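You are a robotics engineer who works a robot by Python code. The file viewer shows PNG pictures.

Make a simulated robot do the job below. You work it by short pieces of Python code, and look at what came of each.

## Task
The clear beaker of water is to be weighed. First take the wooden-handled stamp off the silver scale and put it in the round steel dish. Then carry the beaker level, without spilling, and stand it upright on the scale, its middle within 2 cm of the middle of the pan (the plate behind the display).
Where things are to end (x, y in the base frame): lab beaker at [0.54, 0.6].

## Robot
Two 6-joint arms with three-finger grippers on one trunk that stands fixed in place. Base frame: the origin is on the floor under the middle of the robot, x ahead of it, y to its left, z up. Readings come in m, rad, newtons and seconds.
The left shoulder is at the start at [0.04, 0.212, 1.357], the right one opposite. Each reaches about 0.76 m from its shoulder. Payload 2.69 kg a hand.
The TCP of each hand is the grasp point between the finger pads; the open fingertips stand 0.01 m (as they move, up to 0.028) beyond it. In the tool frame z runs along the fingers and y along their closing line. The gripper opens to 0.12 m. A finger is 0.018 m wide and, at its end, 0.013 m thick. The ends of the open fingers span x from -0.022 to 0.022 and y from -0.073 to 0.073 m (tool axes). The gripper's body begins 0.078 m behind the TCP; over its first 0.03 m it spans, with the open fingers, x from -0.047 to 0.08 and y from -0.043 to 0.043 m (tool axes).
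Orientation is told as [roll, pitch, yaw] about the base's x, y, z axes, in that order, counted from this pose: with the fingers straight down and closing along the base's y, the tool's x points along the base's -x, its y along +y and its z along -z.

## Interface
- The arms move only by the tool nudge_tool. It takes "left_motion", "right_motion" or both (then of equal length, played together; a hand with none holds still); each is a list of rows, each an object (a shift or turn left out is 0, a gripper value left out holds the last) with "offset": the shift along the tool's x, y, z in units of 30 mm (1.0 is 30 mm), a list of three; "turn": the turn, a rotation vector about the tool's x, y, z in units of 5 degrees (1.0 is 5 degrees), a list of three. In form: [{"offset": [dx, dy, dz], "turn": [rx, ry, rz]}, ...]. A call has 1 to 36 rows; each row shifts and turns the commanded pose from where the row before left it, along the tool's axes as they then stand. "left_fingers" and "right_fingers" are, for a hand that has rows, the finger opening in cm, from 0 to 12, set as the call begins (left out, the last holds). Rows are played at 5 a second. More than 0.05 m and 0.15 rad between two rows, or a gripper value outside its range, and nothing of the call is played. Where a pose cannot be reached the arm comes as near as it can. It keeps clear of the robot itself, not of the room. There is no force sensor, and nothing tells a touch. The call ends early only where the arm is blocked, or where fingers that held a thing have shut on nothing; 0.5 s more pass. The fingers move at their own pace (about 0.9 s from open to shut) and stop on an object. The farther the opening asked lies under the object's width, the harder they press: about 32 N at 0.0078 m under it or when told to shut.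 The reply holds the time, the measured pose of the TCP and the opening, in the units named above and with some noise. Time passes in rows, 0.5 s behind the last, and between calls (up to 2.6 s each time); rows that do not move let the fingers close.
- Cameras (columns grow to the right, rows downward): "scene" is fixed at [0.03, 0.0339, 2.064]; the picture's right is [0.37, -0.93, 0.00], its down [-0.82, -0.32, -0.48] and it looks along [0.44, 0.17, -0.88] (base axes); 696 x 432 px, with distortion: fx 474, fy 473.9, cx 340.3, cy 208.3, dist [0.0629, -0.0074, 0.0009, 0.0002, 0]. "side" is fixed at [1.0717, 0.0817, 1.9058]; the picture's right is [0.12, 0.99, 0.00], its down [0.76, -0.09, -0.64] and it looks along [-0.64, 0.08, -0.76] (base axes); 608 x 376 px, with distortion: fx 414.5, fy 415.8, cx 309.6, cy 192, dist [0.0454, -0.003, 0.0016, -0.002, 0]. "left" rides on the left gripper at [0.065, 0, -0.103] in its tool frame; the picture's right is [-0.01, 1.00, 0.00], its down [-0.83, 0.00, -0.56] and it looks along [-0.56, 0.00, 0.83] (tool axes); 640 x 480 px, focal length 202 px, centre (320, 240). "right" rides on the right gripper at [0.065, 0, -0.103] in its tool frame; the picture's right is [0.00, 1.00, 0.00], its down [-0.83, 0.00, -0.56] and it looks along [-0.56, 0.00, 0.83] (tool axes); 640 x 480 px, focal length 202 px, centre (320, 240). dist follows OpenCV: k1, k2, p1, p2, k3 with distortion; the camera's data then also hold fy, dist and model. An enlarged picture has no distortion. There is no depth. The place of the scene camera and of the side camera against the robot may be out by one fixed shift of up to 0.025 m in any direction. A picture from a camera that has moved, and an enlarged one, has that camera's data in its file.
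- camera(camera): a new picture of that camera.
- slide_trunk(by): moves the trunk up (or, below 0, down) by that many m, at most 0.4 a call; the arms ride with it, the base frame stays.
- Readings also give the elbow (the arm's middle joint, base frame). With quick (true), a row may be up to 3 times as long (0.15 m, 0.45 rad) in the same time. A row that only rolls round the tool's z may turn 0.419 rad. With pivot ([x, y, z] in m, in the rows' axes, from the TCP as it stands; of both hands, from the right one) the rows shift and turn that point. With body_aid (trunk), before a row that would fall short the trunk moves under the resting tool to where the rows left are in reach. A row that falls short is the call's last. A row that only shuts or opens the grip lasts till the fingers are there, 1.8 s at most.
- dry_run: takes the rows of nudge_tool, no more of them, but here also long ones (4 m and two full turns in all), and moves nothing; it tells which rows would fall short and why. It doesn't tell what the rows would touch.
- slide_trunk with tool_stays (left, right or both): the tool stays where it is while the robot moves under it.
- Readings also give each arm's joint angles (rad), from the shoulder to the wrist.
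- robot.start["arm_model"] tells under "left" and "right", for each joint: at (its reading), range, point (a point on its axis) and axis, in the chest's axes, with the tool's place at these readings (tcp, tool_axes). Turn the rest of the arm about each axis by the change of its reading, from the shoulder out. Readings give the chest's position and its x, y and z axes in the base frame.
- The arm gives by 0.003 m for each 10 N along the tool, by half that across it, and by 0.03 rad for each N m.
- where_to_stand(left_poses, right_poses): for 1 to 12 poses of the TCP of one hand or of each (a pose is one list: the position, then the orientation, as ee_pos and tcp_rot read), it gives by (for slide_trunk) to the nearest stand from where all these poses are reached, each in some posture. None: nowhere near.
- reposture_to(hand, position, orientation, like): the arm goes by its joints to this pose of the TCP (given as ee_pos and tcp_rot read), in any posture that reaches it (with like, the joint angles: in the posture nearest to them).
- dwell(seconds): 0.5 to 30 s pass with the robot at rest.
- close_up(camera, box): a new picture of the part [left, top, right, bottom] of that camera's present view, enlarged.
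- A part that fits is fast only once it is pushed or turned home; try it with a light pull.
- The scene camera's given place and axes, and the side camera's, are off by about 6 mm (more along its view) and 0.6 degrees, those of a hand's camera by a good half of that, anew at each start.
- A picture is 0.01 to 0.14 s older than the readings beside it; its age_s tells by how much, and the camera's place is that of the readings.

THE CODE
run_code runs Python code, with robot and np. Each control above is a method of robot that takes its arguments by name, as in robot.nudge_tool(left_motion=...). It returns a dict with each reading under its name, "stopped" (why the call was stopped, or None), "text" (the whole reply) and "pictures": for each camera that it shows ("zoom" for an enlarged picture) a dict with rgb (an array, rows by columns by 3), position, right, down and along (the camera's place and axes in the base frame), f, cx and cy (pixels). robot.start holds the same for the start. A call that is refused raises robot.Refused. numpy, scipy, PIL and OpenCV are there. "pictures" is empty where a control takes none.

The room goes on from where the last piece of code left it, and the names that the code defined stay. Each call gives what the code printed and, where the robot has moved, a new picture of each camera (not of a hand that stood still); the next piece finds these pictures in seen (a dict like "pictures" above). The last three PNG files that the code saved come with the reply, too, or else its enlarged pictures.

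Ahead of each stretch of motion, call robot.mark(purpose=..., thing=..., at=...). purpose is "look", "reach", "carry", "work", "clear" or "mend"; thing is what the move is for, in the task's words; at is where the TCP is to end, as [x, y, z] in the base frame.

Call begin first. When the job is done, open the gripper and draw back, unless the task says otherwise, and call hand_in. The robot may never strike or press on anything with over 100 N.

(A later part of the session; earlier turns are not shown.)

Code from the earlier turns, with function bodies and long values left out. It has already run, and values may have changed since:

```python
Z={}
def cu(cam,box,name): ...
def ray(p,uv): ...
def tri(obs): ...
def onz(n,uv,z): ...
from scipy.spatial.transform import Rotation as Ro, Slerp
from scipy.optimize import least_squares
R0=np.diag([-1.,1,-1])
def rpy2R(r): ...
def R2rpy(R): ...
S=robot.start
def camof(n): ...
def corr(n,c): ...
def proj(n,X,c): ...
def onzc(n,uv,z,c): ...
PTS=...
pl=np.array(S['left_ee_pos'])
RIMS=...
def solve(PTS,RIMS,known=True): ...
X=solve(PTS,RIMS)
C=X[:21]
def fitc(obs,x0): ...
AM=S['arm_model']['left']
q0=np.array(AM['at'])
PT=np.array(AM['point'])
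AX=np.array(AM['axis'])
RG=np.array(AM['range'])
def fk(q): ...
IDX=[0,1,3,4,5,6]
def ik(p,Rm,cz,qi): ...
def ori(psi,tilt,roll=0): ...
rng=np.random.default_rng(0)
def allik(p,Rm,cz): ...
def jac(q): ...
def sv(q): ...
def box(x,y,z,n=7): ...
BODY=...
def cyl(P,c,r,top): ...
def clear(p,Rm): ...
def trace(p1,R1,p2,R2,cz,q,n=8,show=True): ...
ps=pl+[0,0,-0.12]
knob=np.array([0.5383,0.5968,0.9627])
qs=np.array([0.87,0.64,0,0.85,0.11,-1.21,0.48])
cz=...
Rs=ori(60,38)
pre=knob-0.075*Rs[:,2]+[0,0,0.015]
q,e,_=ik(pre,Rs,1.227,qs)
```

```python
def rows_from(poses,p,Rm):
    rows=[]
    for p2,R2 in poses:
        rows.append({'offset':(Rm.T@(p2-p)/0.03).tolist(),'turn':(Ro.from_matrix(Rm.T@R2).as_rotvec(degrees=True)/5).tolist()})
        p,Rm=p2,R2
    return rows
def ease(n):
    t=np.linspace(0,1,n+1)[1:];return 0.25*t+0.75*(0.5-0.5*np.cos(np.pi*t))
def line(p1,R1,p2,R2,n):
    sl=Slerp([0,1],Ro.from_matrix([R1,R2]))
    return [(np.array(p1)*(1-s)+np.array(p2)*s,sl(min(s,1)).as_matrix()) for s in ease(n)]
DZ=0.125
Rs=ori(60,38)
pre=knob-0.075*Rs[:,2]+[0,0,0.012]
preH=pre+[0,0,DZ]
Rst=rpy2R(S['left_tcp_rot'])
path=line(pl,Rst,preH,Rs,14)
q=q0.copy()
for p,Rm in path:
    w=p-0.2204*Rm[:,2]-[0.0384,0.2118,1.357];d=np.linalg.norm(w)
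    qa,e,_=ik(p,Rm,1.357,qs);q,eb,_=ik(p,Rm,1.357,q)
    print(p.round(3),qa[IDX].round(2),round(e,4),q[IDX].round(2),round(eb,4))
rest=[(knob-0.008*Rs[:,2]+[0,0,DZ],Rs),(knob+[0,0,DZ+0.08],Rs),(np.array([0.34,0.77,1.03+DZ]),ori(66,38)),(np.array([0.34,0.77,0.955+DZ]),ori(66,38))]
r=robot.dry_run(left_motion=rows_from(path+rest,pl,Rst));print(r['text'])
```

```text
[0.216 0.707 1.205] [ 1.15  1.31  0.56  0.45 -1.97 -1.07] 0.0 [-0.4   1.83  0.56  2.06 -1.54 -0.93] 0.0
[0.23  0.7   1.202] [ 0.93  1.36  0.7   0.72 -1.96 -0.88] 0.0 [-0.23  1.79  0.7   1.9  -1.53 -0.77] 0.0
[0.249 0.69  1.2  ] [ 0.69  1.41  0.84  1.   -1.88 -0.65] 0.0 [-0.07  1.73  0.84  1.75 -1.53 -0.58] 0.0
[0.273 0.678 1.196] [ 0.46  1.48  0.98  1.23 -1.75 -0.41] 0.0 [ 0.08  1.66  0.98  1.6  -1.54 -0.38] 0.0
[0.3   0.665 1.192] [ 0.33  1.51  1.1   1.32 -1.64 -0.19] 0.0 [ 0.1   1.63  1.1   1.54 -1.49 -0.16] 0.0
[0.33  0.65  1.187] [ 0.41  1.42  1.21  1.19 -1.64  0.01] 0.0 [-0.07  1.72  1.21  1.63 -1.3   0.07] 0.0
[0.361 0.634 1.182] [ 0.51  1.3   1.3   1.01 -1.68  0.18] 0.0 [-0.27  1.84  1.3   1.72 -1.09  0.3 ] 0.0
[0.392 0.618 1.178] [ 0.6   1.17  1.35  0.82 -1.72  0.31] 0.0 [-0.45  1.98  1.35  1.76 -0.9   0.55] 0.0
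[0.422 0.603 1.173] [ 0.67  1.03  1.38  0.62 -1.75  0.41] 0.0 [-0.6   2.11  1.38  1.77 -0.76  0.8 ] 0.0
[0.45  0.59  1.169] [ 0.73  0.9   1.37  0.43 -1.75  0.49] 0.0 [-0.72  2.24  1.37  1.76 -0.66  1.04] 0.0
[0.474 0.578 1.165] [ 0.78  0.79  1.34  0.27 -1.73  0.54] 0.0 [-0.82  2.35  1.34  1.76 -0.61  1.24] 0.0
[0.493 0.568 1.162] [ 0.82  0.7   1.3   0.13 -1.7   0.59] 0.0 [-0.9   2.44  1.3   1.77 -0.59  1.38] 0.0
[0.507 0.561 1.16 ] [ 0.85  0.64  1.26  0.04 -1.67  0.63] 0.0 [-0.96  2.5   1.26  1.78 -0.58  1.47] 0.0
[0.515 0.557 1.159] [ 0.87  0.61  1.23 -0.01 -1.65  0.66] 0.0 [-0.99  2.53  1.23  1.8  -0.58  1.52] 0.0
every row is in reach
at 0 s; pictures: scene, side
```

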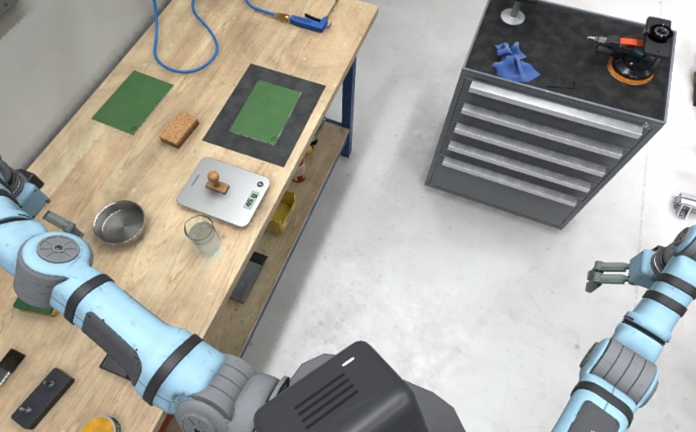

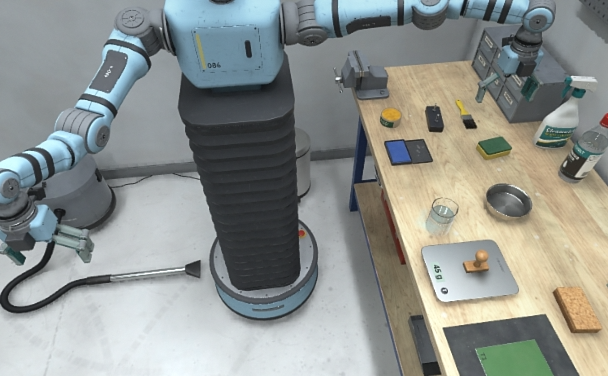

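```python
qu=np.array([-0.99,2.5,0,1.23,1.8,-0.58,1.52])
for cz in (1.232,1.17,1.12):
  for psi,tilt in [(60,38),(55,35),(50,35),(50,32)]:
    Rt=ori(psi,tilt);out=[]
    for p in (knob-0.008*Rt[:,2],np.array([0.3415,0.7735,0.955])):
        q,e,pts=ik(p,Rt,cz,qu);out+=[q[IDX].round(2),round(e,4),round(sv(q),3)]
    print(cz,psi,tilt,*out)
  for psi,tilt in [(55,50),(50,40)]:
    Rt=ori(psi,tilt);out=[]
    for p in ([0.384,0.55,0.94],[0.538,0.6,0.96]):
        q,e,pts=ik(np.array(p),Rt,cz,qu);out+=[q[IDX].round(2),round(e,4),round(sv(q),3)]
    print('  beaker',cz,psi,tilt,*out)
# discriminating dry run: a pose only the elbow-down posture reaches
r=robot.dry_run(left_motion=rows_from(path+[(np.array([0.52,0.56,1.0]),ori(55,50))],pl,Rst));print(r['text'])
print(ik(np.array([0.52,0.56,1.0]),ori(55,50),1.357,qu)[:2],ik(np.array([0.52,0.56,1.0]),ori(55,50),1.357,qs)[:2])
```

```text
1.232 60 38 [-1.15  2.48  1.13  1.74 -0.41  1.55] 0.0283 -0.024 [-1.15  1.94  0.84  2.28 -0.3   0.49] 0.0036 -0.013
1.232 55 35 [-1.15  2.46  1.09  1.94 -0.38  1.27] 0.0261 -0.022 [-1.15  1.92  0.79  2.58 -0.36  0.12] 0.0074 -0.014
1.232 50 35 [-1.15  2.44  1.09  1.99 -0.34  1.13] 0.0227 -0.02 [-1.15  1.9   0.78  2.76 -0.37 -0.13] 0.008 -0.014
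1.232 50 32 [-1.15  2.43  1.05  2.18 -0.37  0.95] 0.0258 -0.022 [-1.15  1.91  0.75  2.75 -0.43 -0.13] 0.0128 -0.015
  beaker 1.232 55 50 [-0.99  2.13  1.93  0.39 -1.    2.56] 0.0 -0.055 [-1.15  2.44  1.27  0.94 -0.43  2.23] 0.0331 -0.031
  beaker 1.232 50 40 [-0.81  1.97  1.87  0.6  -0.8   2.11] 0.0 -0.042 [-1.15  2.42  1.16  1.53 -0.29  1.57] 0.0286 -0.018
1.17 60 38 [-1.15  2.54  0.91  2.16 -0.58  1.14] 0.0004 -0.029 [-0.76  1.86  0.9   1.88 -0.54  0.61] 0.0 -0.018
1.17 55 35 [-1.15  2.51  0.87  2.33 -0.58  0.88] 0.0 -0.029 [-0.86  1.89  0.78  2.25 -0.57  0.24] 0.0 -0.016
1.17 50 35 [-1.12  2.48  0.91  2.35 -0.53  0.77] 0.0 -0.028 [-0.86  1.87  0.75  2.38 -0.58  0.03] 0.0 -0.015
1.17 50 32 [-1.15  2.48  0.82  2.5  -0.61  0.63] 0.0014 -0.029 [-1.03  1.93  0.61  2.68 -0.67 -0.12] 0.0 -0.014
  beaker 1.17 55 50 [-0.6   1.9   2.03  0.54 -1.13  2.11] 0.0 -0.031 [-1.13  2.5   1.15  1.31 -0.46  1.89] 0.0 -0.029
  beaker 1.17 50 40 [-0.31  1.65  1.95  0.78 -1.14  1.55] 0.0 -0.008 [-1.13  2.47  0.98  2.07 -0.42  1.04] 0.0 -0.023
1.12 60 38 [-1.04  2.54  0.91  2.19 -0.68  1.06] 0.0 -0.032 [-0.5   1.84  0.92  1.72 -0.73  0.6 ] 0.0 -0.02
1.12 55 35 [-1.04  2.51  0.86  2.34 -0.69  0.82] 0.0 -0.032 [-0.61  1.88  0.79  2.04 -0.74  0.29] 0.0 -0.018
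1.12 50 35 [-1.    2.48  0.9   2.35 -0.64  0.72] 0.0 -0.031 [-0.6   1.86  0.76  2.13 -0.74  0.12] 0.0 -0.016
1.12 50 32 [-1.06  2.49  0.78  2.51 -0.73  0.58] 0.0 -0.03 [-0.8   1.93  0.61  2.43 -0.8  -0.04] 0.0 -0.014
  beaker 1.12 55 50 [-0.22  1.66  2.08  0.64 -1.35  1.7 ] 0.0 -0.008 [-0.98  2.48  1.19  1.43 -0.52  1.69] 0.0 -0.031
  beaker 1.12 50 40 [-0.04  1.57  1.96  0.88 -1.36  1.36] 0.0042 -0.0 [-1.    2.46  1.    2.11 -0.52  0.95] 0.0 -0.028
every row is in reach
(array([-1.15192   ,  2.40406198,  0.        ,  1.49272324,  0.62877279,
       -0.48529821,  2.55916081]), np.float64(0.0776137406003552)) (array([ 0.52621833,  0.505741  ,  0.        ,  1.06510449, -0.2043295 ,
       -1.01660842,  0.88756354]), np.float64(7.656932960089323e-10))
at 0 s; pictures: scene, side
```

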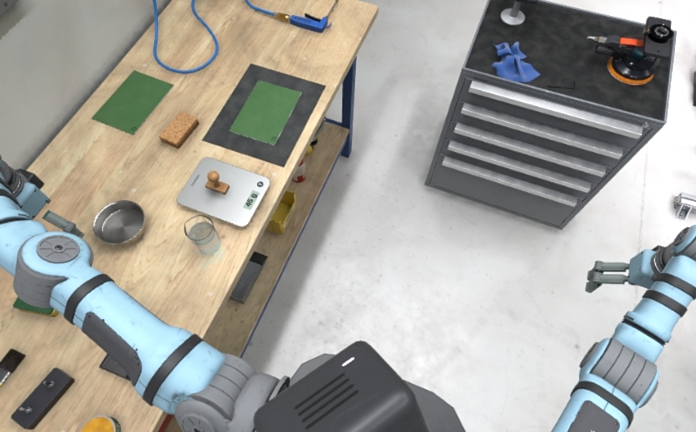

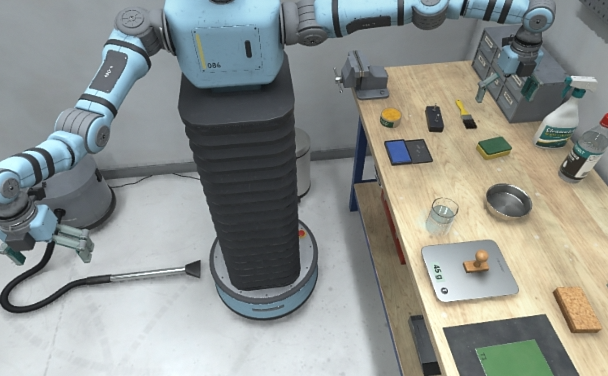

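```python
def show(r):
    print('t',r.get('time'),'stopped',r['stopped']);print('pos',r['left_ee_pos'],'rot',r['left_tcp_rot'],'gap',r['left_finger_gap'])
    print('q',r['left_joint angles'],'elbow',r['left_elbow'],'chest',r['chest position'])
grasp=knob-0.008*Rs[:,2]
robot.mark(purpose='reach',thing='wooden-handled stamp',at=grasp.round(4).tolist())
r=robot.nudge_tool(left_motion=rows_from(path,pl,Rst),left_fingers=7.0);show(r);print(r['text'])
print(preH,R2rpy(Rs))
last=r
```

```text
t 3.2 stopped None
pos [0.5154, 0.5561, 1.1582] rot [0.006, -0.663, 1.044] gap 0.0696
q [-0.986, 2.534, 0.0, 1.234, 1.798, -0.59, 1.511] elbow [0.2556, 0.3808, 1.4706] chest [-0.0009, -0.0005, 1.3571]
time: 3.2
left_ee_pos: [0.5154, 0.5561, 1.1582]
left_tcp_rot: [0.006, -0.663, 1.044]
left_finger_gap: 0.0696
left_joint angles: [-0.986, 2.534, 0.0, 1.234, 1.798, -0.59, 1.511]
left_elbow: [0.2556, 0.3808, 1.4706]
right_ee_pos: [0.5213, -0.3866, 1.1355]
right_tcp_rot: [-0.001, 0.001, 0.002]
right_finger_gap: 0.1199
right_joint angles: [1.187, 0.374, 0.0, 0.805, 0.152, -2.009, -0.284]
right_elbow: [0.3028, -0.319, 1.2794]
left joints allow a turn about the tool's z of: [4.538, -1.396]
trunk travel left (down, up): [-0.484, 0.014]
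chest position: [-0.0009, -0.0005, 1.3571]
chest axes: [[1.0, 0.0, -0.0005], [0.0, 1.0, 0.0002], [0.0005, -0.0002, 1.0]]
[0.51521269 0.55681161 1.15880081] [ 1.11022302e-16 -6.63225116e-01  1.04719755e+00]
at 3 s; pictures: scene, left, side
```

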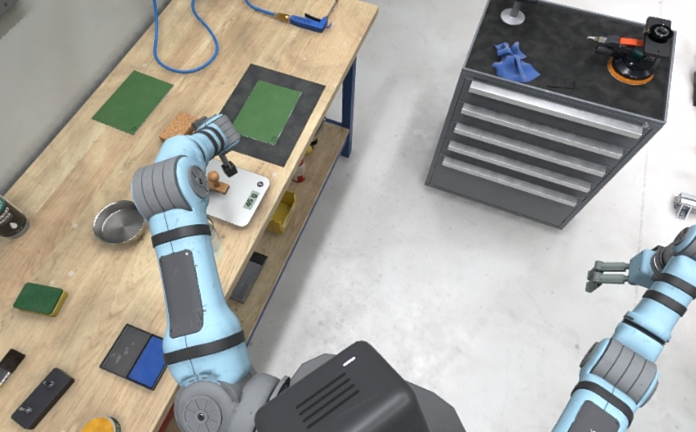

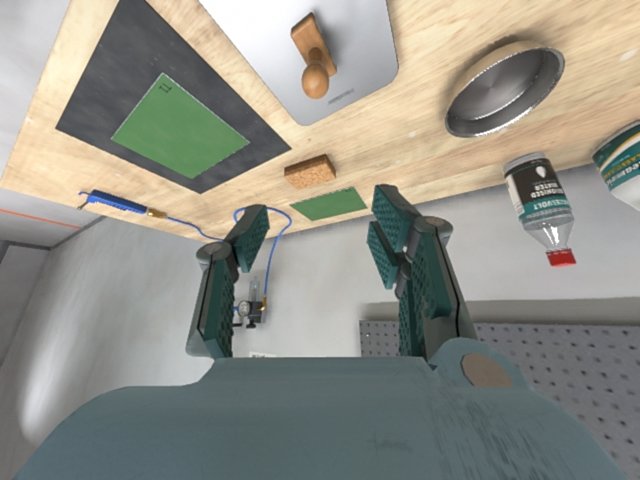

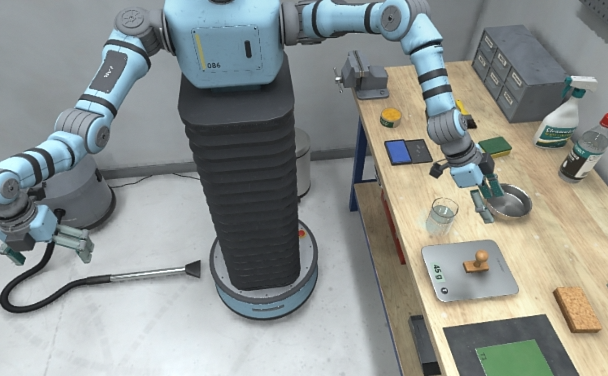

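```python
cu('left',[260,0,420,130],'l3')
cu('left',[430,25,580,150],'l4')
cu('side',[410,115,540,235],'d6')
def marg(q): return round(float(min(q[0]-RG[0,0],RG[1,1]-q[1],RG[4,1]-q[4],RG[6,1]-q[6])),2)
for cz in (1.16,1.14,1.12,1.10):
  for psi,tilt in [(58,38),(55,36)]:
    out=[]
    for p,dp in ((knob,0),(np.array([0.3415,0.7735,1.02]),12),(np.array([0.3415,0.7735,0.95]),12)):
        Rt=ori(psi+dp,tilt)
        q,e,pts=ik(p-0.008*Rt[:,2],Rt,cz,qu);out+=[q[IDX].round(2),round(e,4),round(sv(q),3),marg(q)]
    print(cz,psi,tilt,*out)
  for tilt in (45,52):
    out=[]
    for p,psi in (([0.384,0.55,1.02],68),([0.384,0.55,0.94],68),([0.538,0.6,0.96],50)):
        q,e,pts=ik(np.array(p),ori(psi,tilt),cz,qu);out+=[q[IDX].round(2),round(e,4),round(sv(q),3),marg(q)]
    print('  beaker',tilt,*out)
```

```text
l3 (480, 640, 3) {'position': array([0.4568, 0.4587, 1.2011]), 'right': array([-0.8636,  0.5042,  0.0082]), 'down': array([0.1652, 0.2675, 0.9493]), 'along': array([ 0.4764,  0.8211, -0.3143]), 'f': 747.9, 'cx': 246.2, 'cy': 886.2, 'age_s': 0.122}
l4 (480, 640, 3) {'position': array([0.4568, 0.4587, 1.2011]), 'right': array([-0.8636,  0.5042,  0.0082]), 'down': array([0.1652, 0.2675, 0.9493]), 'along': array([ 0.4764,  0.8211, -0.3143]), 'f': 777.8, 'cx': -390.4, 'cy': 825.6, 'age_s': 0.122}
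d6 (378, 608, 3) {'position': array([1.0717, 0.0817, 1.9058]), 'right': array([0.1212, 0.9926, 0.    ]), 'down': array([ 0.7588, -0.0926, -0.6447]), 'along': array([-0.6399,  0.0781, -0.7644]), 'f': 1311.2, 'cx': -215.4, 'cy': 242.3, 'age_s': 0.113}
1.16 58 38 [-1.11  2.52  0.93  2.15 -0.58  1.1 ] 0.0 -0.03 0.04 [-0.5   1.92  0.94  1.65 -0.86  0.84] 0.0 -0.025 0.65 [-0.76  1.91  0.94  1.71 -0.65  0.95] 0.0 -0.023 0.39
1.16 55 36 [-1.11  2.51  0.9   2.27 -0.58  0.93] 0.0 -0.03 0.04 [-0.53  1.93  0.87  1.78 -0.85  0.69] 0.0 -0.023 0.62 [-0.78  1.91  0.89  1.87 -0.64  0.76] 0.0 -0.021 0.38
  beaker 45 [-0.38  2.13  1.96  1.08 -1.19  1.99] 0.0 -0.055 0.44 [-0.69  2.17  1.93  0.9  -1.05  2.28] 0.0 -0.061 0.39 [-1.07  2.46  1.11  1.63 -0.39  1.45] 0.0 -0.023 0.08
  beaker 52 [-0.44  2.15  2.03  0.92 -1.26  2.16] 0.0 -0.053 0.42 [-0.78  2.23  1.98  0.76 -1.14  2.47] 0.0 -0.062 0.34 [-1.07  2.45  1.23  1.06 -0.44  2.01] 0.0 -0.03 0.09
1.14 58 38 [-1.06  2.52  0.94  2.16 -0.62  1.06] 0.0 -0.031 0.04 [-0.46  1.94  0.91  1.67 -0.9   0.8 ] 0.0 -0.026 0.62 [-0.66  1.9   0.95  1.67 -0.72  0.93] 0.0 -0.024 0.49
1.14 55 36 [-1.06  2.5   0.9   2.27 -0.62  0.9 ] 0.0 -0.031 0.06 [-0.5   1.95  0.85  1.8  -0.9   0.65] 0.0 -0.023 0.61 [-0.68  1.91  0.9   1.81 -0.71  0.75] 0.0 -0.022 0.47
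  beaker 45 [-0.32  2.14  1.95  1.14 -1.21  1.93] 0.0 -0.056 0.42 [-0.61  2.15  1.95  0.94 -1.09  2.2 ] 0.0 -0.058 0.42 [-1.01  2.45  1.12  1.68 -0.42  1.38] 0.0 -0.025 0.12
  beaker 52 [-0.37  2.15  2.03  0.97 -1.28  2.09] 0.0 -0.053 0.41 [-0.69  2.2   2.    0.8  -1.17  2.39] 0.0 -0.059 0.37 [-1.    2.44  1.25  1.13 -0.46  1.91] 0.0 -0.031 0.13
1.12 58 38 [-1.02  2.52  0.93  2.18 -0.66  1.03] 0.0 -0.032 0.04 [-0.44  1.97  0.88  1.71 -0.93  0.76] 0.0 -0.026 0.6 [-0.58  1.9   0.95  1.65 -0.78  0.9 ] 0.0 -0.024 0.57
1.12 55 36 [-1.02  2.51  0.9   2.28 -0.67  0.87] 0.0 -0.032 0.06 [-0.48  1.98  0.81  1.84 -0.94  0.61] 0.0 -0.023 0.59 [-0.61  1.91  0.89  1.78 -0.77  0.73] 0.0 -0.022 0.55
  beaker 45 [-0.27  2.16  1.94  1.19 -1.22  1.88] 0.0 -0.057 0.4 [-0.53  2.13  1.96  0.99 -1.13  2.12] 0.0 -0.056 0.43 [-0.96  2.45  1.13  1.73 -0.46  1.3 ] 0.0 -0.026 0.12
  beaker 52 [-0.31  2.16  2.02  1.02 -1.29  2.03] 0.0 -0.055 0.4 [-0.6   2.17  2.02  0.84 -1.21  2.3 ] 0.0 -0.056 0.39 [-0.94  2.43  1.26  1.2  -0.48  1.81] 0.0 -0.031 0.13
1.1 58 38 [-0.98  2.53  0.92  2.2  -0.7   0.99] 0.0 -0.033 0.04 [-0.44  2.    0.84  1.76 -0.97  0.71] 0.0 -0.026 0.56 [-0.52  1.91  0.94  1.64 -0.83  0.86] 0.0 -0.025 0.63
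1.1 55 36 [-0.98  2.51  0.88  2.3  -0.71  0.84] 0.0 -0.032 0.05 [-0.48  2.01  0.76  1.89 -0.97  0.56] 0.0 -0.023 0.55 [-0.55  1.92  0.88  1.78 -0.83  0.71] 0.0 -0.023 0.6
  beaker 45 [-0.23  2.19  1.92  1.25 -1.23  1.82] 0.0 -0.06 0.38 [-0.45  2.13  1.96  1.04 -1.16  2.05] 0.0 -0.055 0.44 [-0.91  2.45  1.12  1.79 -0.49  1.23] 0.0 -0.028 0.12
  beaker 52 [-0.26  2.18  2.01  1.08 -1.29  1.98] 0.0 -0.057 0.38 [-0.52  2.16  2.03  0.88 -1.23  2.23] 0.0 -0.054 0.41 [-0.89  2.43  1.26  1.28 -0.49  1.71] 0.0 -0.032 0.13
at 3 s; pictures: l3.png, l4.png, d6.png
```

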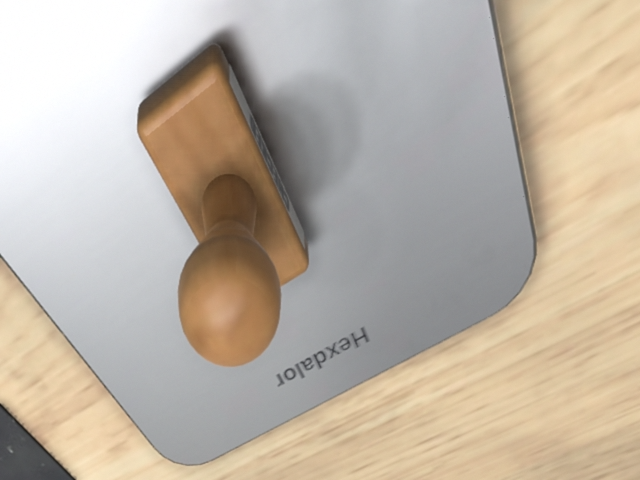

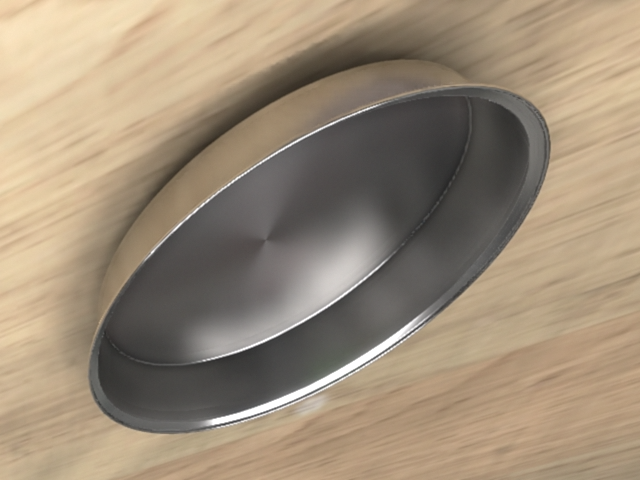

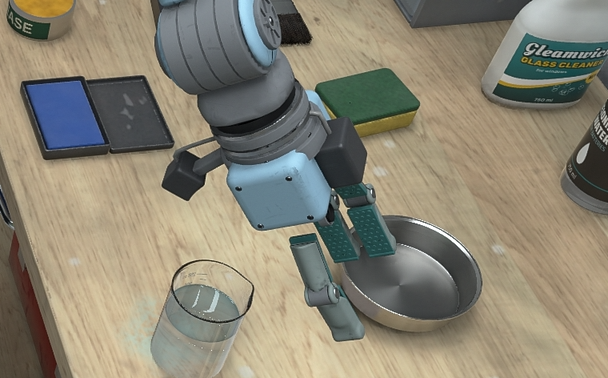

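```python
PTS['knob'].append(('l3',(229,303)));PTS['dish'].append(('l4',(265,240)));PTS['sp1'].append(('l4',(309,403)))
RIMS['drim'].append(('l4',[(89,380),(160,433),(300,400),(440,311),(520,225),(550,140),(480,85),(350,118),(230,182),(140,270)]))
X=solve(PTS,RIMS);C=X[:21]
print('dish floor',fitc([('s2',[(239,275),(262,208),(330,161),(400,146),(460,165),(255,335)]),('l1',[(395,140),(470,199),(520,180),(550,125)]),('l4',[(120,351),(170,365),(250,346),(330,303),(400,247),(450,180),(470,120)])],[0.34,0.77,0.89,0.055]))
print('scale edges',[onzc('l3',uv,0.903,C)[:2].round(4) for uv in [(512,110),(360,385),(70,345)]])
print('stamp bottom',onzc('l3',(218,42),0.905,C), 'neck base',onzc('l3',(229,207),0.921,C))
```

```text
cost 6837.715991123736 145 c [-0.0182  0.01   -0.0173  0.0121  0.0001  0.0006  0.042   0.0196 -0.0024
  0.0115 -0.005   0.0143  0.025  -0.0168 -0.0208 -0.0376  0.0525 -0.0309
 -0.0317 -0.0185  0.0052] h 0.03801308302453367
brim [0.4025 0.5149 1.0612 0.0326] [0.0011 0.0013 0.0018 0.0003] drim [0.371  0.7265 1.0092 0.0609]
knob [0.5514 0.556  1.0545] [0.0011 0.0013 0.002 ]
T [0.5988 0.4612 1.0024] [0.0012 0.0014 0.0022]
dish [0.3766 0.7253 0.9872] [0.0011 0.0013 0.0023]
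sp1 [0.4294 0.7412 1.0234] [0.0011 0.0013 0.0021]
sp2 [0.4288 0.5565 0.9792] [0.0014 0.0013 0.0022]
sp3 [0.6471 0.4449 0.9896] [0.0018 0.0014 0.0026]
dispA [0.5203 0.4731 0.9975] [0.0012 0.0013 0.0022]
dispB [0.5754 0.4723 1.0004] [0.0012 0.0014 0.0022]
dispC [0.5754 0.4506 1.0007] [0.0012 0.0014 0.0022]
spout [0.4017 0.5486 1.0653] [0.0013 0.0014 0.0022]
dish floor (array([0.3783, 0.7352, 0.9734, 0.0506]), np.float64(0.0104))
scale edges [array([0.4927, 0.6403]), array([0.5852, 0.7137]), array([0.6973, 0.6196])]
stamp bottom [0.57564409 0.56634787 0.905     ] neck base [0.59396012 0.60199425 0.921     ]
at 3 s; pictures: none, as the robot has not moved
```

```python
PTS['sp1'].pop()
X=solve(PTS,RIMS);C=X[:21]
print('dish floor',fitc([('s2',[(239,275),(262,208),(330,161),(400,146),(460,165),(255,335)]),('l1',[(395,140),(470,199),(520,180),(550,125)]),('l4',[(120,351),(170,365),(250,346),(330,303),(400,247),(450,180),(470,120)])],[0.34,0.77,0.89,0.055]))
print('scale edges',[onzc('l3',uv,0.903,C)[:2].round(4) for uv in [(512,110),(360,385),(70,345)]])
print('stamp bottom',onzc('l3',(218,42),0.905,C), 'neck base',onzc('l3',(229,207),0.921,C))
```

```text
cost 20.71480448963376 143 c [-0.0149  0.0027 -0.0104  0.002  -0.0029  0.0034  0.0026  0.0077 -0.0078
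  0.0003 -0.0034  0.01    0.0005  0.0028  0.0039  0.0003  0.0011  0.0014
  0.0007  0.0012  0.0016] h 0.04438754811152228
brim [0.3856 0.5507 0.9759 0.0346] [0.0012 0.0013 0.0021 0.0003] drim [0.3429 0.7754 0.9234 0.0647]
knob [0.5401 0.5976 0.9619] [0.0011 0.0014 0.0023]
T [0.5944 0.4942 0.9036] [0.0013 0.0014 0.0025]
dish [0.3429 0.7763 0.8932] [0.0012 0.0013 0.0026]
sp1 [0.4545 0.8226 0.8825] [0.0012 0.0015 0.0027]
sp2 [0.4144 0.5969 0.8829] [0.0014 0.0013 0.0025]
sp3 [0.6488 0.4786 0.8858] [0.0018 0.0015 0.0029]
dispA [0.5106 0.5066 0.9013] [0.0013 0.0014 0.0024]
dispB [0.5695 0.506  0.9023] [0.0013 0.0014 0.0025]
dispC [0.5693 0.4825 0.9028] [0.0013 0.0014 0.0025]
spout [0.3858 0.5875 0.9801] [0.0013 0.0015 0.0025]
dish floor (array([0.3431, 0.7756, 0.8941, 0.0545]), np.float64(0.0018))
scale edges [array([0.4563, 0.6269]), array([0.5304, 0.6865]), array([0.6234, 0.6118])]
stamp bottom [0.52578692 0.56745042 0.905     ] neck base [0.53936153 0.59554475 0.921     ]
at 3 s; pictures: none, as the robot has not moved
```

```python
knob=X[30:33].copy()
qn=np.array(last['left_joint angles'])
for d in (0,0.05,0.09): print(ik(preH,Rs,1.357-d,qn)[:2])
Rg=ori(56,38);grasp=knob-0.008*Rg[:,2]
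print(clear(preH-[0,0,0.135],Rs),clear(grasp,Rg))
robot.mark(purpose='reach',thing='wooden-handled stamp',at=grasp.round(4).tolist())
r=robot.slide_trunk(by=-0.09,tool_stays='left');show(r)
if r['stopped'] is None and abs(r['left_ee_pos'][2]-preH[2])<0.006:
    r=robot.slide_trunk(by=-0.135);show(r)
last=r
```

```text
(array([-0.99178636,  2.5343732 ,  0.        ,  1.2310982 ,  1.79721001,
       -0.58340484,  1.516859  ]), np.float64(3.708299163192739e-12))
(array([-0.86943047,  2.53446243,  0.        ,  1.2307964 ,  1.88367359,
       -0.67390065,  1.38147199]), np.float64(1.0281724334807677e-13))
(array([-0.79039114,  2.54554164,  0.        ,  1.20044662,  1.9640981 ,
       -0.75000499,  1.2685384 ]), np.float64(2.34276228217875e-08))
{'beak': np.float64(0.069), 'dish': np.float64(0.252), 'low': np.float64(1.036)} {'beak': np.float64(0.023), 'dish': np.float64(0.199), 'low': np.float64(0.98)}
t 5.2 stopped None
pos [0.5143, 0.5567, 1.1614] rot [0.001, -0.661, 1.042] gap 0.0696
q [-0.784, 2.543, 0.0, 1.203, 1.965, -0.754, 1.258] elbow [0.2278, 0.3764, 1.4233] chest [0.0013, 0.0011, 1.2688]
t 7.4 stopped None
pos [0.5158, 0.556, 1.0265] rot [0.001, -0.663, 1.043] gap 0.0696
q [-0.78, 2.545, 0.0, 1.204, 1.963, -0.756, 1.26] elbow [0.2286, 0.3749, 1.2839] chest [-0.0011, -0.0013, 1.1312]
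at 7 s; pictures: scene, right, left, side
```

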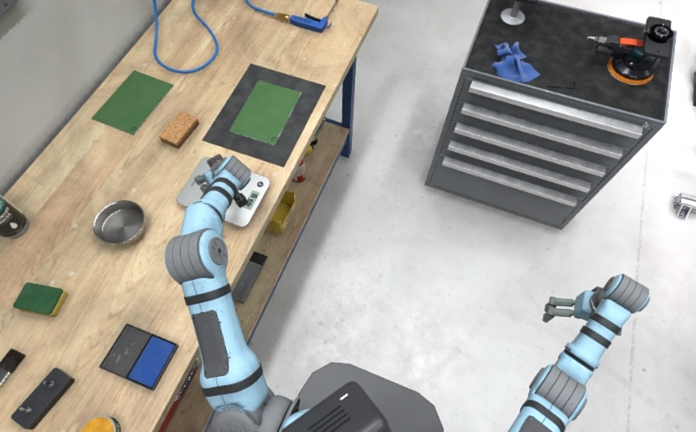

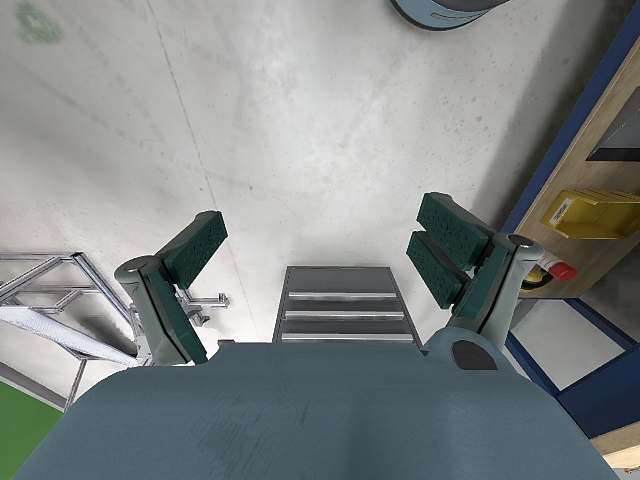

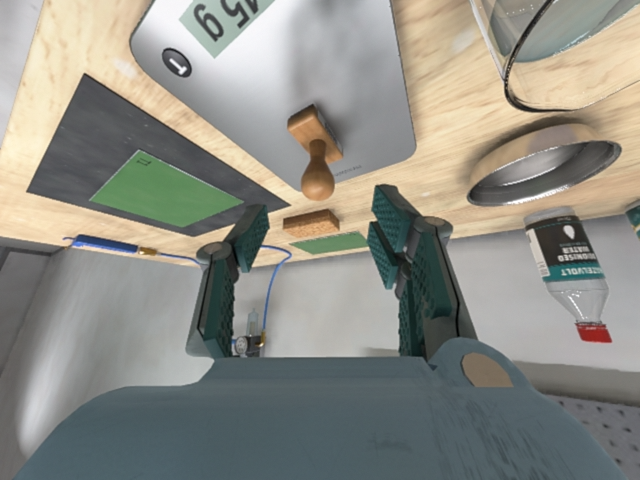

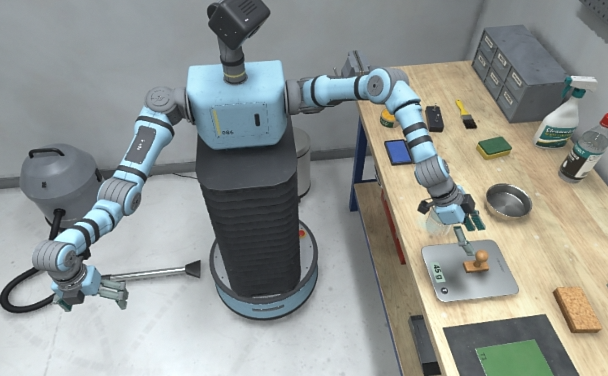

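```python
cu('left',[260,95,380,215],'l5')
Z['l6']=robot.camera(camera='left')['pictures']['left']
print('pred knob',proj('l5',knob,C),'pred T',proj('l6',X[33:36],C))
cu('side',[400,160,510,280],'d7')
```

```text
l5 (480, 640, 3) {'position': array([0.4564, 0.4587, 1.067 ]), 'right': array([-0.8623,  0.5064,  0.0046]), 'down': array([0.1628, 0.2685, 0.9495]), 'along': array([ 0.4795,  0.8194, -0.3139]), 'f': 810.2, 'cx': 320.0, 'cy': 580.0, 'age_s': 0.123}
pred knob [307.28608795 362.57851682] pred T [177.01056156  66.93459087]
d7 (378, 608, 3) {'position': array([1.0717, 0.0817, 1.9058]), 'right': array([0.1212, 0.9926, 0.    ]), 'down': array([ 0.7588, -0.0926, -0.6447]), 'along': array([-0.6399,  0.0781, -0.7644]), 'f': 1313.0, 'cx': -153.9, 'cy': 100.9, 'age_s': 0.114}
at 7 s; pictures: l5.png, d7.png
```

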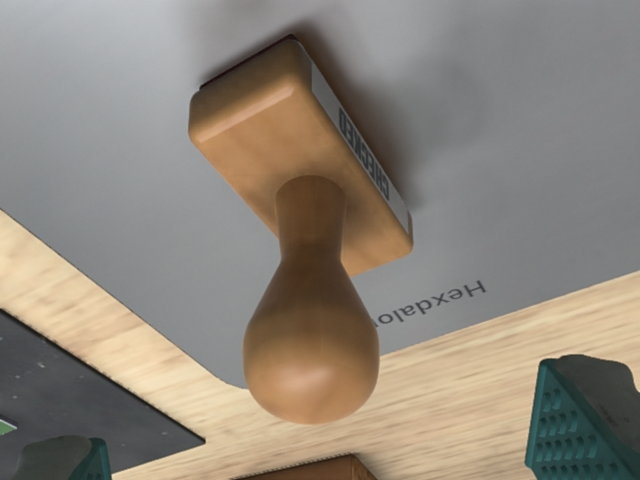

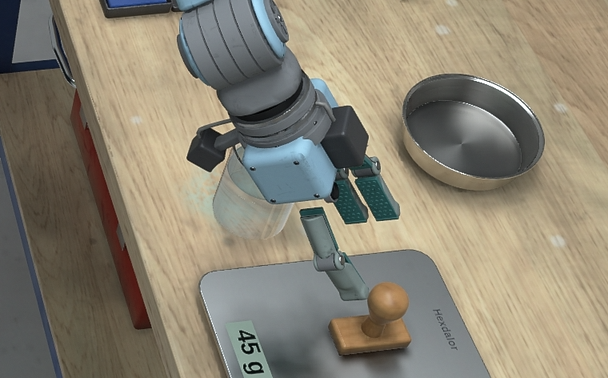

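```python
PTS['knob'].append(('l5',(312,357)));PTS['T'].append(('l6',(176.5,63.5)))
RIMS['drim'].append(('l6',[(467,197),(490,206),(540,199),(590,180),(621,150),(590,139),(540,150),(495,171)]))
X=solve(PTS,RIMS);C=X[:21]
knob=X[30:33].copy()
Rg=ori(57,38);grasp=knob-0.007*Rg[:,2]
cp=np.array(last['left_ee_pos']);cR=rpy2R(last['left_tcp_rot'])
path=line(cp,cR,grasp,Rg,6)
q=np.array(last['left_joint angles'])
for p,Rm in path:
    q,e,_=ik(p,Rm,1.132,q);print(q[IDX].round(2),round(e,4),clear(p,Rm))
d=robot.dry_run(left_motion=rows_from(path,cp,cR));print(d['text'])
if 'every row' in d['text']:
    robot.mark(purpose='reach',thing='wooden-handled stamp',at=grasp.round(4).tolist())
    r=robot.nudge_tool(left_motion=rows_from(path,cp,cR));show(r);last=r;cp,cR=path[-1]
    print(grasp,R2rpy(Rg))
    cu('side',[410,180,530,295],'d8')
```

```text
cost 38.54257608241894 155 c [-0.014   0.0032 -0.0106  0.0018 -0.0031  0.0035  0.001   0.0077 -0.0074
  0.0001 -0.0034  0.0101  0.0013  0.0023  0.004   0.0012  0.0022  0.0023
  0.0049 -0.0007  0.0005] h 0.04401597637946323
brim [0.3851 0.5509 0.9754 0.0346] [0.0011 0.0013 0.0019 0.0003] drim [0.3422 0.7747 0.9237 0.0647]
knob [0.5395 0.5981 0.9611] [0.001  0.0013 0.002 ]
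T [0.5937 0.494  0.9022] [0.0011 0.0013 0.0021]
dish [0.3426 0.7765 0.8926] [0.0011 0.0013 0.0023]
sp1 [0.4538 0.8226 0.8817] [0.0011 0.0014 0.0024]
sp2 [0.4137 0.5969 0.8822] [0.0013 0.0013 0.0023]
sp3 [0.6482 0.4787 0.8843] [0.0018 0.0015 0.0026]
dispA [0.5099 0.5067 0.9004] [0.0012 0.0013 0.0022]
dispB [0.5689 0.5061 0.9012] [0.0012 0.0014 0.0022]
dispC [0.5686 0.4827 0.9017] [0.0012 0.0014 0.0022]
spout [0.3852 0.5876 0.9796] [0.0012 0.0015 0.0023]
[-0.81  2.54  1.18  1.98 -0.74  1.24] 0.0 {'beak': np.float64(0.065), 'dish': np.float64(0.249), 'low': np.float64(1.033)}
[-0.85  2.54  1.14  2.   -0.71  1.21] 0.0 {'beak': np.float64(0.054), 'dish': np.float64(0.238), 'low': np.float64(1.022)}
[-0.91  2.53  1.08  2.04 -0.68  1.17] 0.0 {'beak': np.float64(0.041), 'dish': np.float64(0.225), 'low': np.float64(1.009)}
[-0.97  2.52  1.01  2.1  -0.65  1.11] 0.0 {'beak': np.float64(0.03), 'dish': np.float64(0.213), 'low': np.float64(0.995)}
[-1.03  2.52  0.96  2.15 -0.63  1.05] 0.0 {'beak': np.float64(0.025), 'dish': np.float64(0.203), 'low': np.float64(0.984)}
[-1.06  2.52  0.92  2.19 -0.62  1.02] 0.0 {'beak': np.float64(0.024), 'dish': np.float64(0.199), 'low': np.float64(0.979)}
every row is in reach
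t 9.0 stopped None
pos [0.5375, 0.5978, 0.9648] rot [0.008, -0.661, 0.992] gap 0.0696
q [-1.058, 2.515, 0.0, 0.92, 2.183, -0.625, 1.014] elbow [0.2572, 0.3826, 1.2229] chest [0.0014, 0.0001, 1.1315]
[0.53720014 0.59447067 0.96665431] [ 1.11022302e-16 -6.63225116e-01  9.94837674e-01]
d8 (378, 608, 3) {'position': array([1.0717, 0.0817, 1.9058]), 'right': array([0.1212, 0.9926, 0.    ]), 'down': array([ 0.7588, -0.0926, -0.6447]), 'along': array([-0.6399,  0.0781, -0.7644]), 'f': 1371.7, 'cx': -222.9, 'cy': 39.8, 'age_s': 0.141}
at 9 s; pictures: scene, left, side, d8.png
```

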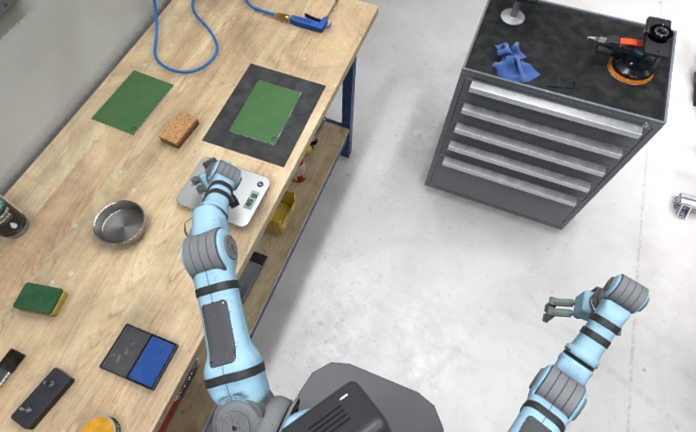

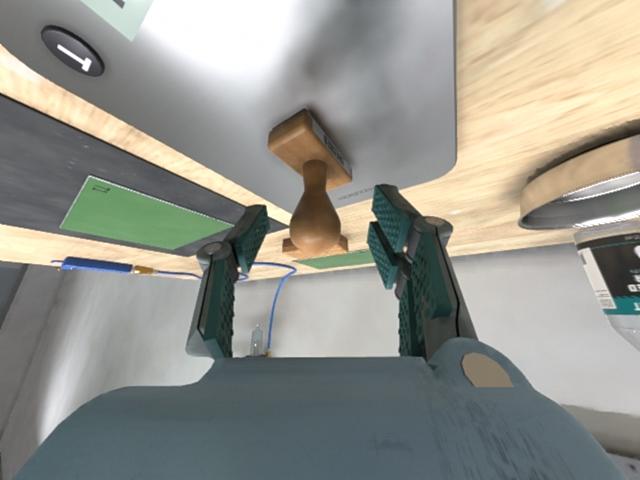

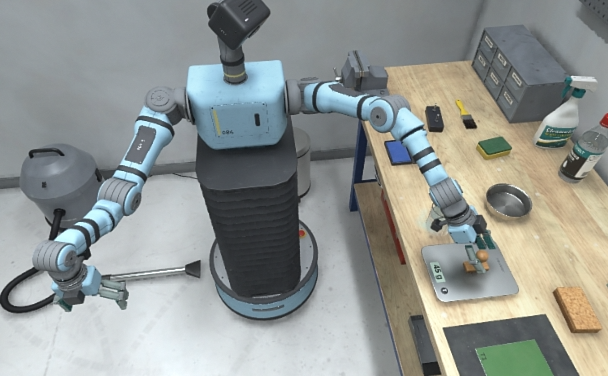

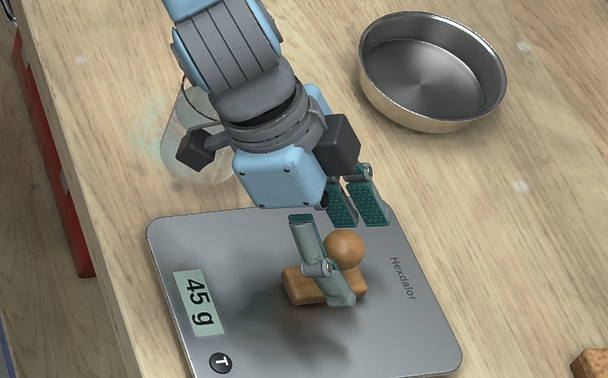

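```python
robot.mark(purpose='reach',thing='wooden-handled stamp',at=grasp.round(4).tolist())
r=robot.nudge_tool(left_motion=[{}],left_fingers=2.0);show(r);last=r
cu('left',[230,95,410,275],'l7')
```

```text
t 9.7 stopped None
pos [0.5378, 0.5978, 0.965] rot [0.006, -0.666, 0.992] gap 0.0298
q [-1.059, 2.515, 0.0, 0.922, 2.178, -0.62, 1.019] elbow [0.2593, 0.3868, 1.2247] chest [0.0011, -0.0001, 1.1315]
l7 (480, 640, 3) {'position': array([0.4739, 0.5011, 1.006 ]), 'right': array([-0.8379,  0.5459,  0.0073]), 'down': array([0.1754, 0.2565, 0.9505]), 'along': array([ 0.517 ,  0.7976, -0.3107]), 'f': 540.1, 'cx': 320.0, 'cy': 386.7, 'age_s': 0.133}
at 10 s; pictures: scene, left, side, l7.png
```

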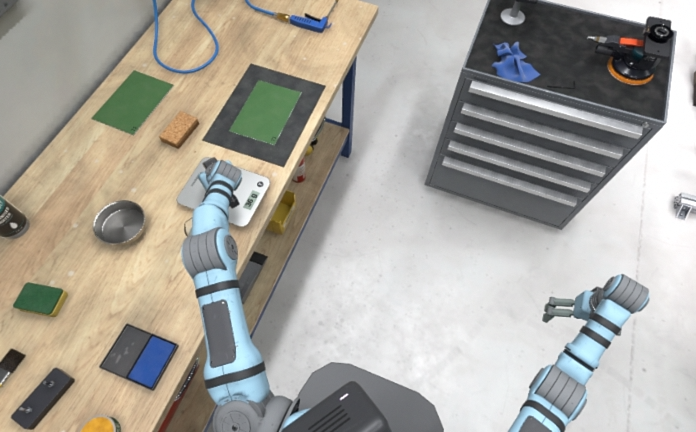

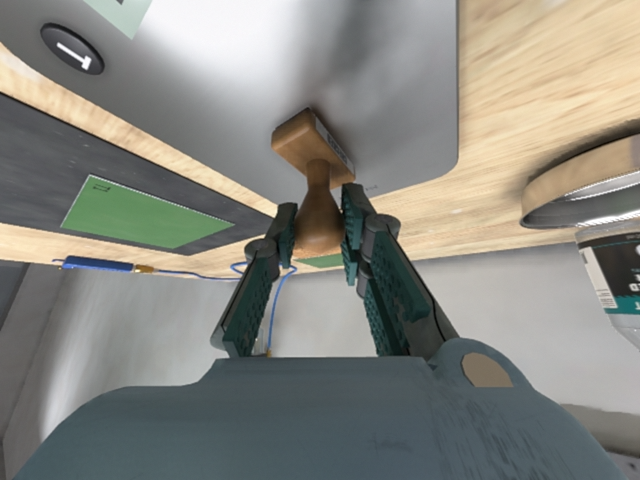

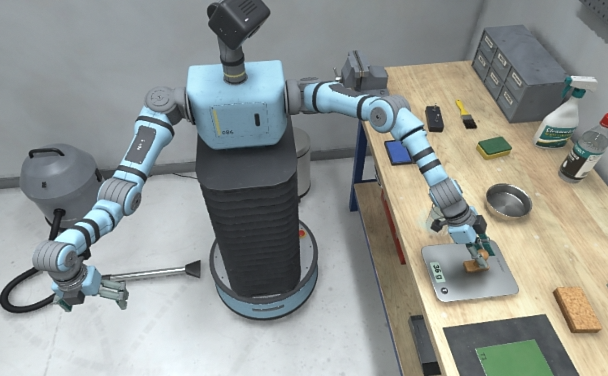

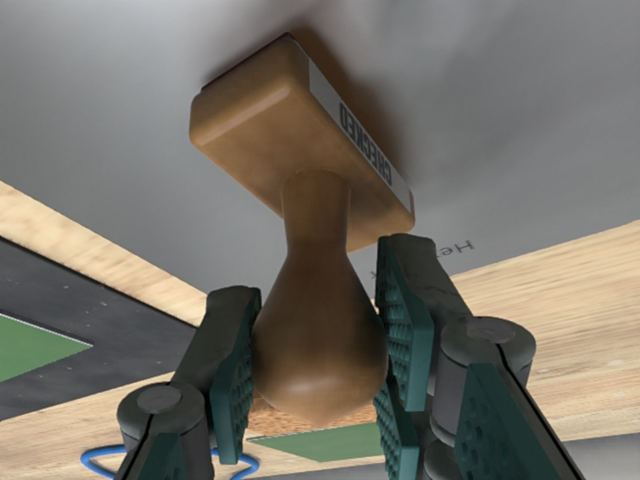

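```python
def ss(t,a,b):
    u=np.clip((t-a)/(b-a),0,1);return 0.5-0.5*np.cos(np.pi*u)
def arc(p1,R1,p2,R2,top,n,up=(0,0.32),hor=(0.14,0.8),dn=(0.6,1.0)):
    sl=Slerp([0,1],Ro.from_matrix([R1,R2]));out=[]
    for t in np.linspace(0,1,n+1)[1:]:
        s=ss(t,*hor);p=p1*(1-s)+p2*s
        p[2]=p1[2]+(top-p1[2])*ss(t,*up)+(p2[2]-top)*ss(t,*dn)
        out.append((p,sl(s).as_matrix()))
    return out
cp=np.array([0.5376,0.5978,0.9649]);cR=rpy2R([0.006,-0.6635,0.992])
Rd=Ro.from_euler('z',10,degrees=True).as_matrix()@cR
pd=np.array([0.3418,0.7742,0.9649-0.0085])
path=arc(cp,cR,pd,Rd,1.03,19)
q=np.array(last['left_joint angles'])
for p,Rm in path:
    q,e,_=ik(p,Rm,1.132,q);print(p.round(3),q[IDX].round(2),round(e,4),{k:float(v) for k,v in clear(p,Rm).items()})
d=robot.dry_run(left_motion=rows_from(path,cp,cR));print(d['text'])
if 'every row' in d['text']:
    robot.mark(purpose='carry',thing='wooden-handled stamp',at=pd.round(4).tolist())
    r=robot.nudge_tool(left_motion=rows_from(path,cp,cR));show(r);last=r;cp,cR=path[-1]
    cu('side',[465,155,555,235],'d9')
    cu('left',[170,40,470,275],'l8')
    cu('scene',[80,175,165,260],'s6')
```

```text
[0.538 0.598 0.969] [-1.06  2.52  0.89  2.21 -0.63  0.98] 0.0 {'beak': 0.023, 'dish': 0.198, 'low': 0.981}
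[0.538 0.598 0.981] [-1.04  2.52  0.89  2.22 -0.66  0.96] 0.0 {'beak': 0.027, 'dish': 0.204, 'low': 0.993}
[0.537 0.598 0.997] [-1.01  2.52  0.88  2.23 -0.69  0.93] 0.0 {'beak': 0.037, 'dish': 0.211, 'low': 1.009}
[0.532 0.603 1.013] [-0.97  2.51  0.88  2.23 -0.72  0.91] 0.0 {'beak': 0.048, 'dish': 0.215, 'low': 1.025}
[0.521 0.613 1.025] [-0.92  2.48  0.9   2.2  -0.75  0.9 ] 0.0 {'beak': 0.058, 'dish': 0.211, 'low': 1.037}
[0.505 0.627 1.03 ] [-0.86  2.43  0.93  2.14 -0.75  0.9 ] 0.0 {'beak': 0.062, 'dish': 0.2, 'low': 1.042}
[0.485 0.645 1.03 ] [-0.81  2.37  0.97  2.06 -0.76  0.92] 0.0 {'beak': 0.062, 'dish': 0.184, 'low': 1.042}
[0.462 0.666 1.03 ] [-0.75  2.29  0.99  1.98 -0.77  0.92] 0.0 {'beak': 0.062, 'dish': 0.167, 'low': 1.042}
[0.438 0.688 1.03 ] [-0.69  2.22  1.    1.91 -0.79  0.9 ] 0.0 {'beak': 0.062, 'dish': 0.152, 'low': 1.042}
[0.414 0.709 1.03 ] [-0.63  2.14  0.99  1.85 -0.82  0.87] 0.0 {'beak': 0.062, 'dish': 0.14, 'low': 1.042}
[0.391 0.73  1.03 ] [-0.57  2.08  0.97  1.81 -0.84  0.82] 0.0 {'beak': 0.066, 'dish': 0.133, 'low': 1.042}
[0.372 0.747 1.029] [-0.53  2.02  0.93  1.78 -0.86  0.77] 0.0 {'beak': 0.074, 'dish': 0.128, 'low': 1.041}
[0.356 0.761 1.022] [-0.51  1.98  0.9   1.76 -0.86  0.74] 0.0 {'beak': 0.081, 'dish': 0.119, 'low': 1.034}
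[0.346 0.77  1.011] [-0.51  1.94  0.89  1.74 -0.84  0.72] 0.0 {'beak': 0.078, 'dish': 0.107, 'low': 1.023}
[0.342 0.774 0.996] [-0.54  1.92  0.89  1.73 -0.81  0.73] 0.0 {'beak': 0.071, 'dish': 0.093, 'low': 1.008}
[0.342 0.774 0.981] [-0.58  1.91  0.9   1.73 -0.78  0.76] 0.0 {'beak': 0.063, 'dish': 0.08, 'low': 0.993}
[0.342 0.774 0.968] [-0.62  1.91  0.9   1.74 -0.74  0.77] 0.0 {'beak': 0.057, 'dish': 0.07, 'low': 0.98}
[0.342 0.774 0.959] [-0.65  1.91  0.9   1.75 -0.71  0.79] 0.0 {'beak': 0.054, 'dish': 0.063, 'low': 0.971}
[0.342 0.774 0.956] [-0.66  1.91  0.9   1.75 -0.7   0.79] 0.0 {'beak': 0.053, 'dish': 0.061, 'low': 0.968}
every row is in reach
t 13.2 stopped stopped in row 16 (left hand): the held thing left the tool; the commanded pose is now the measured one
pos [0.3399, 0.7728, 0.9849] rot [-0.005, -0.664, 1.176] gap 0.0174
q [-0.501, 1.885, 0.0, 0.929, 1.66, -0.812, 0.775] elbow [0.1081, 0.4926, 1.196] chest [0.001, 0.0002, 1.1315]
d9 (378, 608, 3) {'position': array([1.0717, 0.0817, 1.9058]), 'right': array([0.1212, 0.9926, 0.    ]), 'down': array([ 0.7588, -0.0926, -0.6447]), 'along': array([-0.6399,  0.0781, -0.7644]), 'f': 1971.5, 'cx': -640.7, 'cy': 175.0, 'age_s': 0.108}
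l8 (480, 640, 3) {'position': array([0.2934, 0.6674, 1.026 ]), 'right': array([-0.9204,  0.391 , -0.0014]), 'down': array([0.1205, 0.2872, 0.9503]), 'along': array([ 0.3719,  0.8745, -0.3114]), 'f': 413.7, 'cx': 320.0, 'cy': 408.5, 'age_s': 0.114}
s6 (434, 696, 3) {'position': array([0.03  , 0.0339, 2.064 ]), 'right': array([ 0.3652, -0.9309,  0.    ]), 'down': array([-0.8184, -0.321 , -0.4766]), 'along': array([ 0.4437,  0.174 , -0.8791]), 'f': 2441.0, 'cx': 1454.2, 'cy': 170.4, 'age_s': 0.135}
at 14 s; pictures: scene, left, side, d9.png, l8.png, s6.png
```

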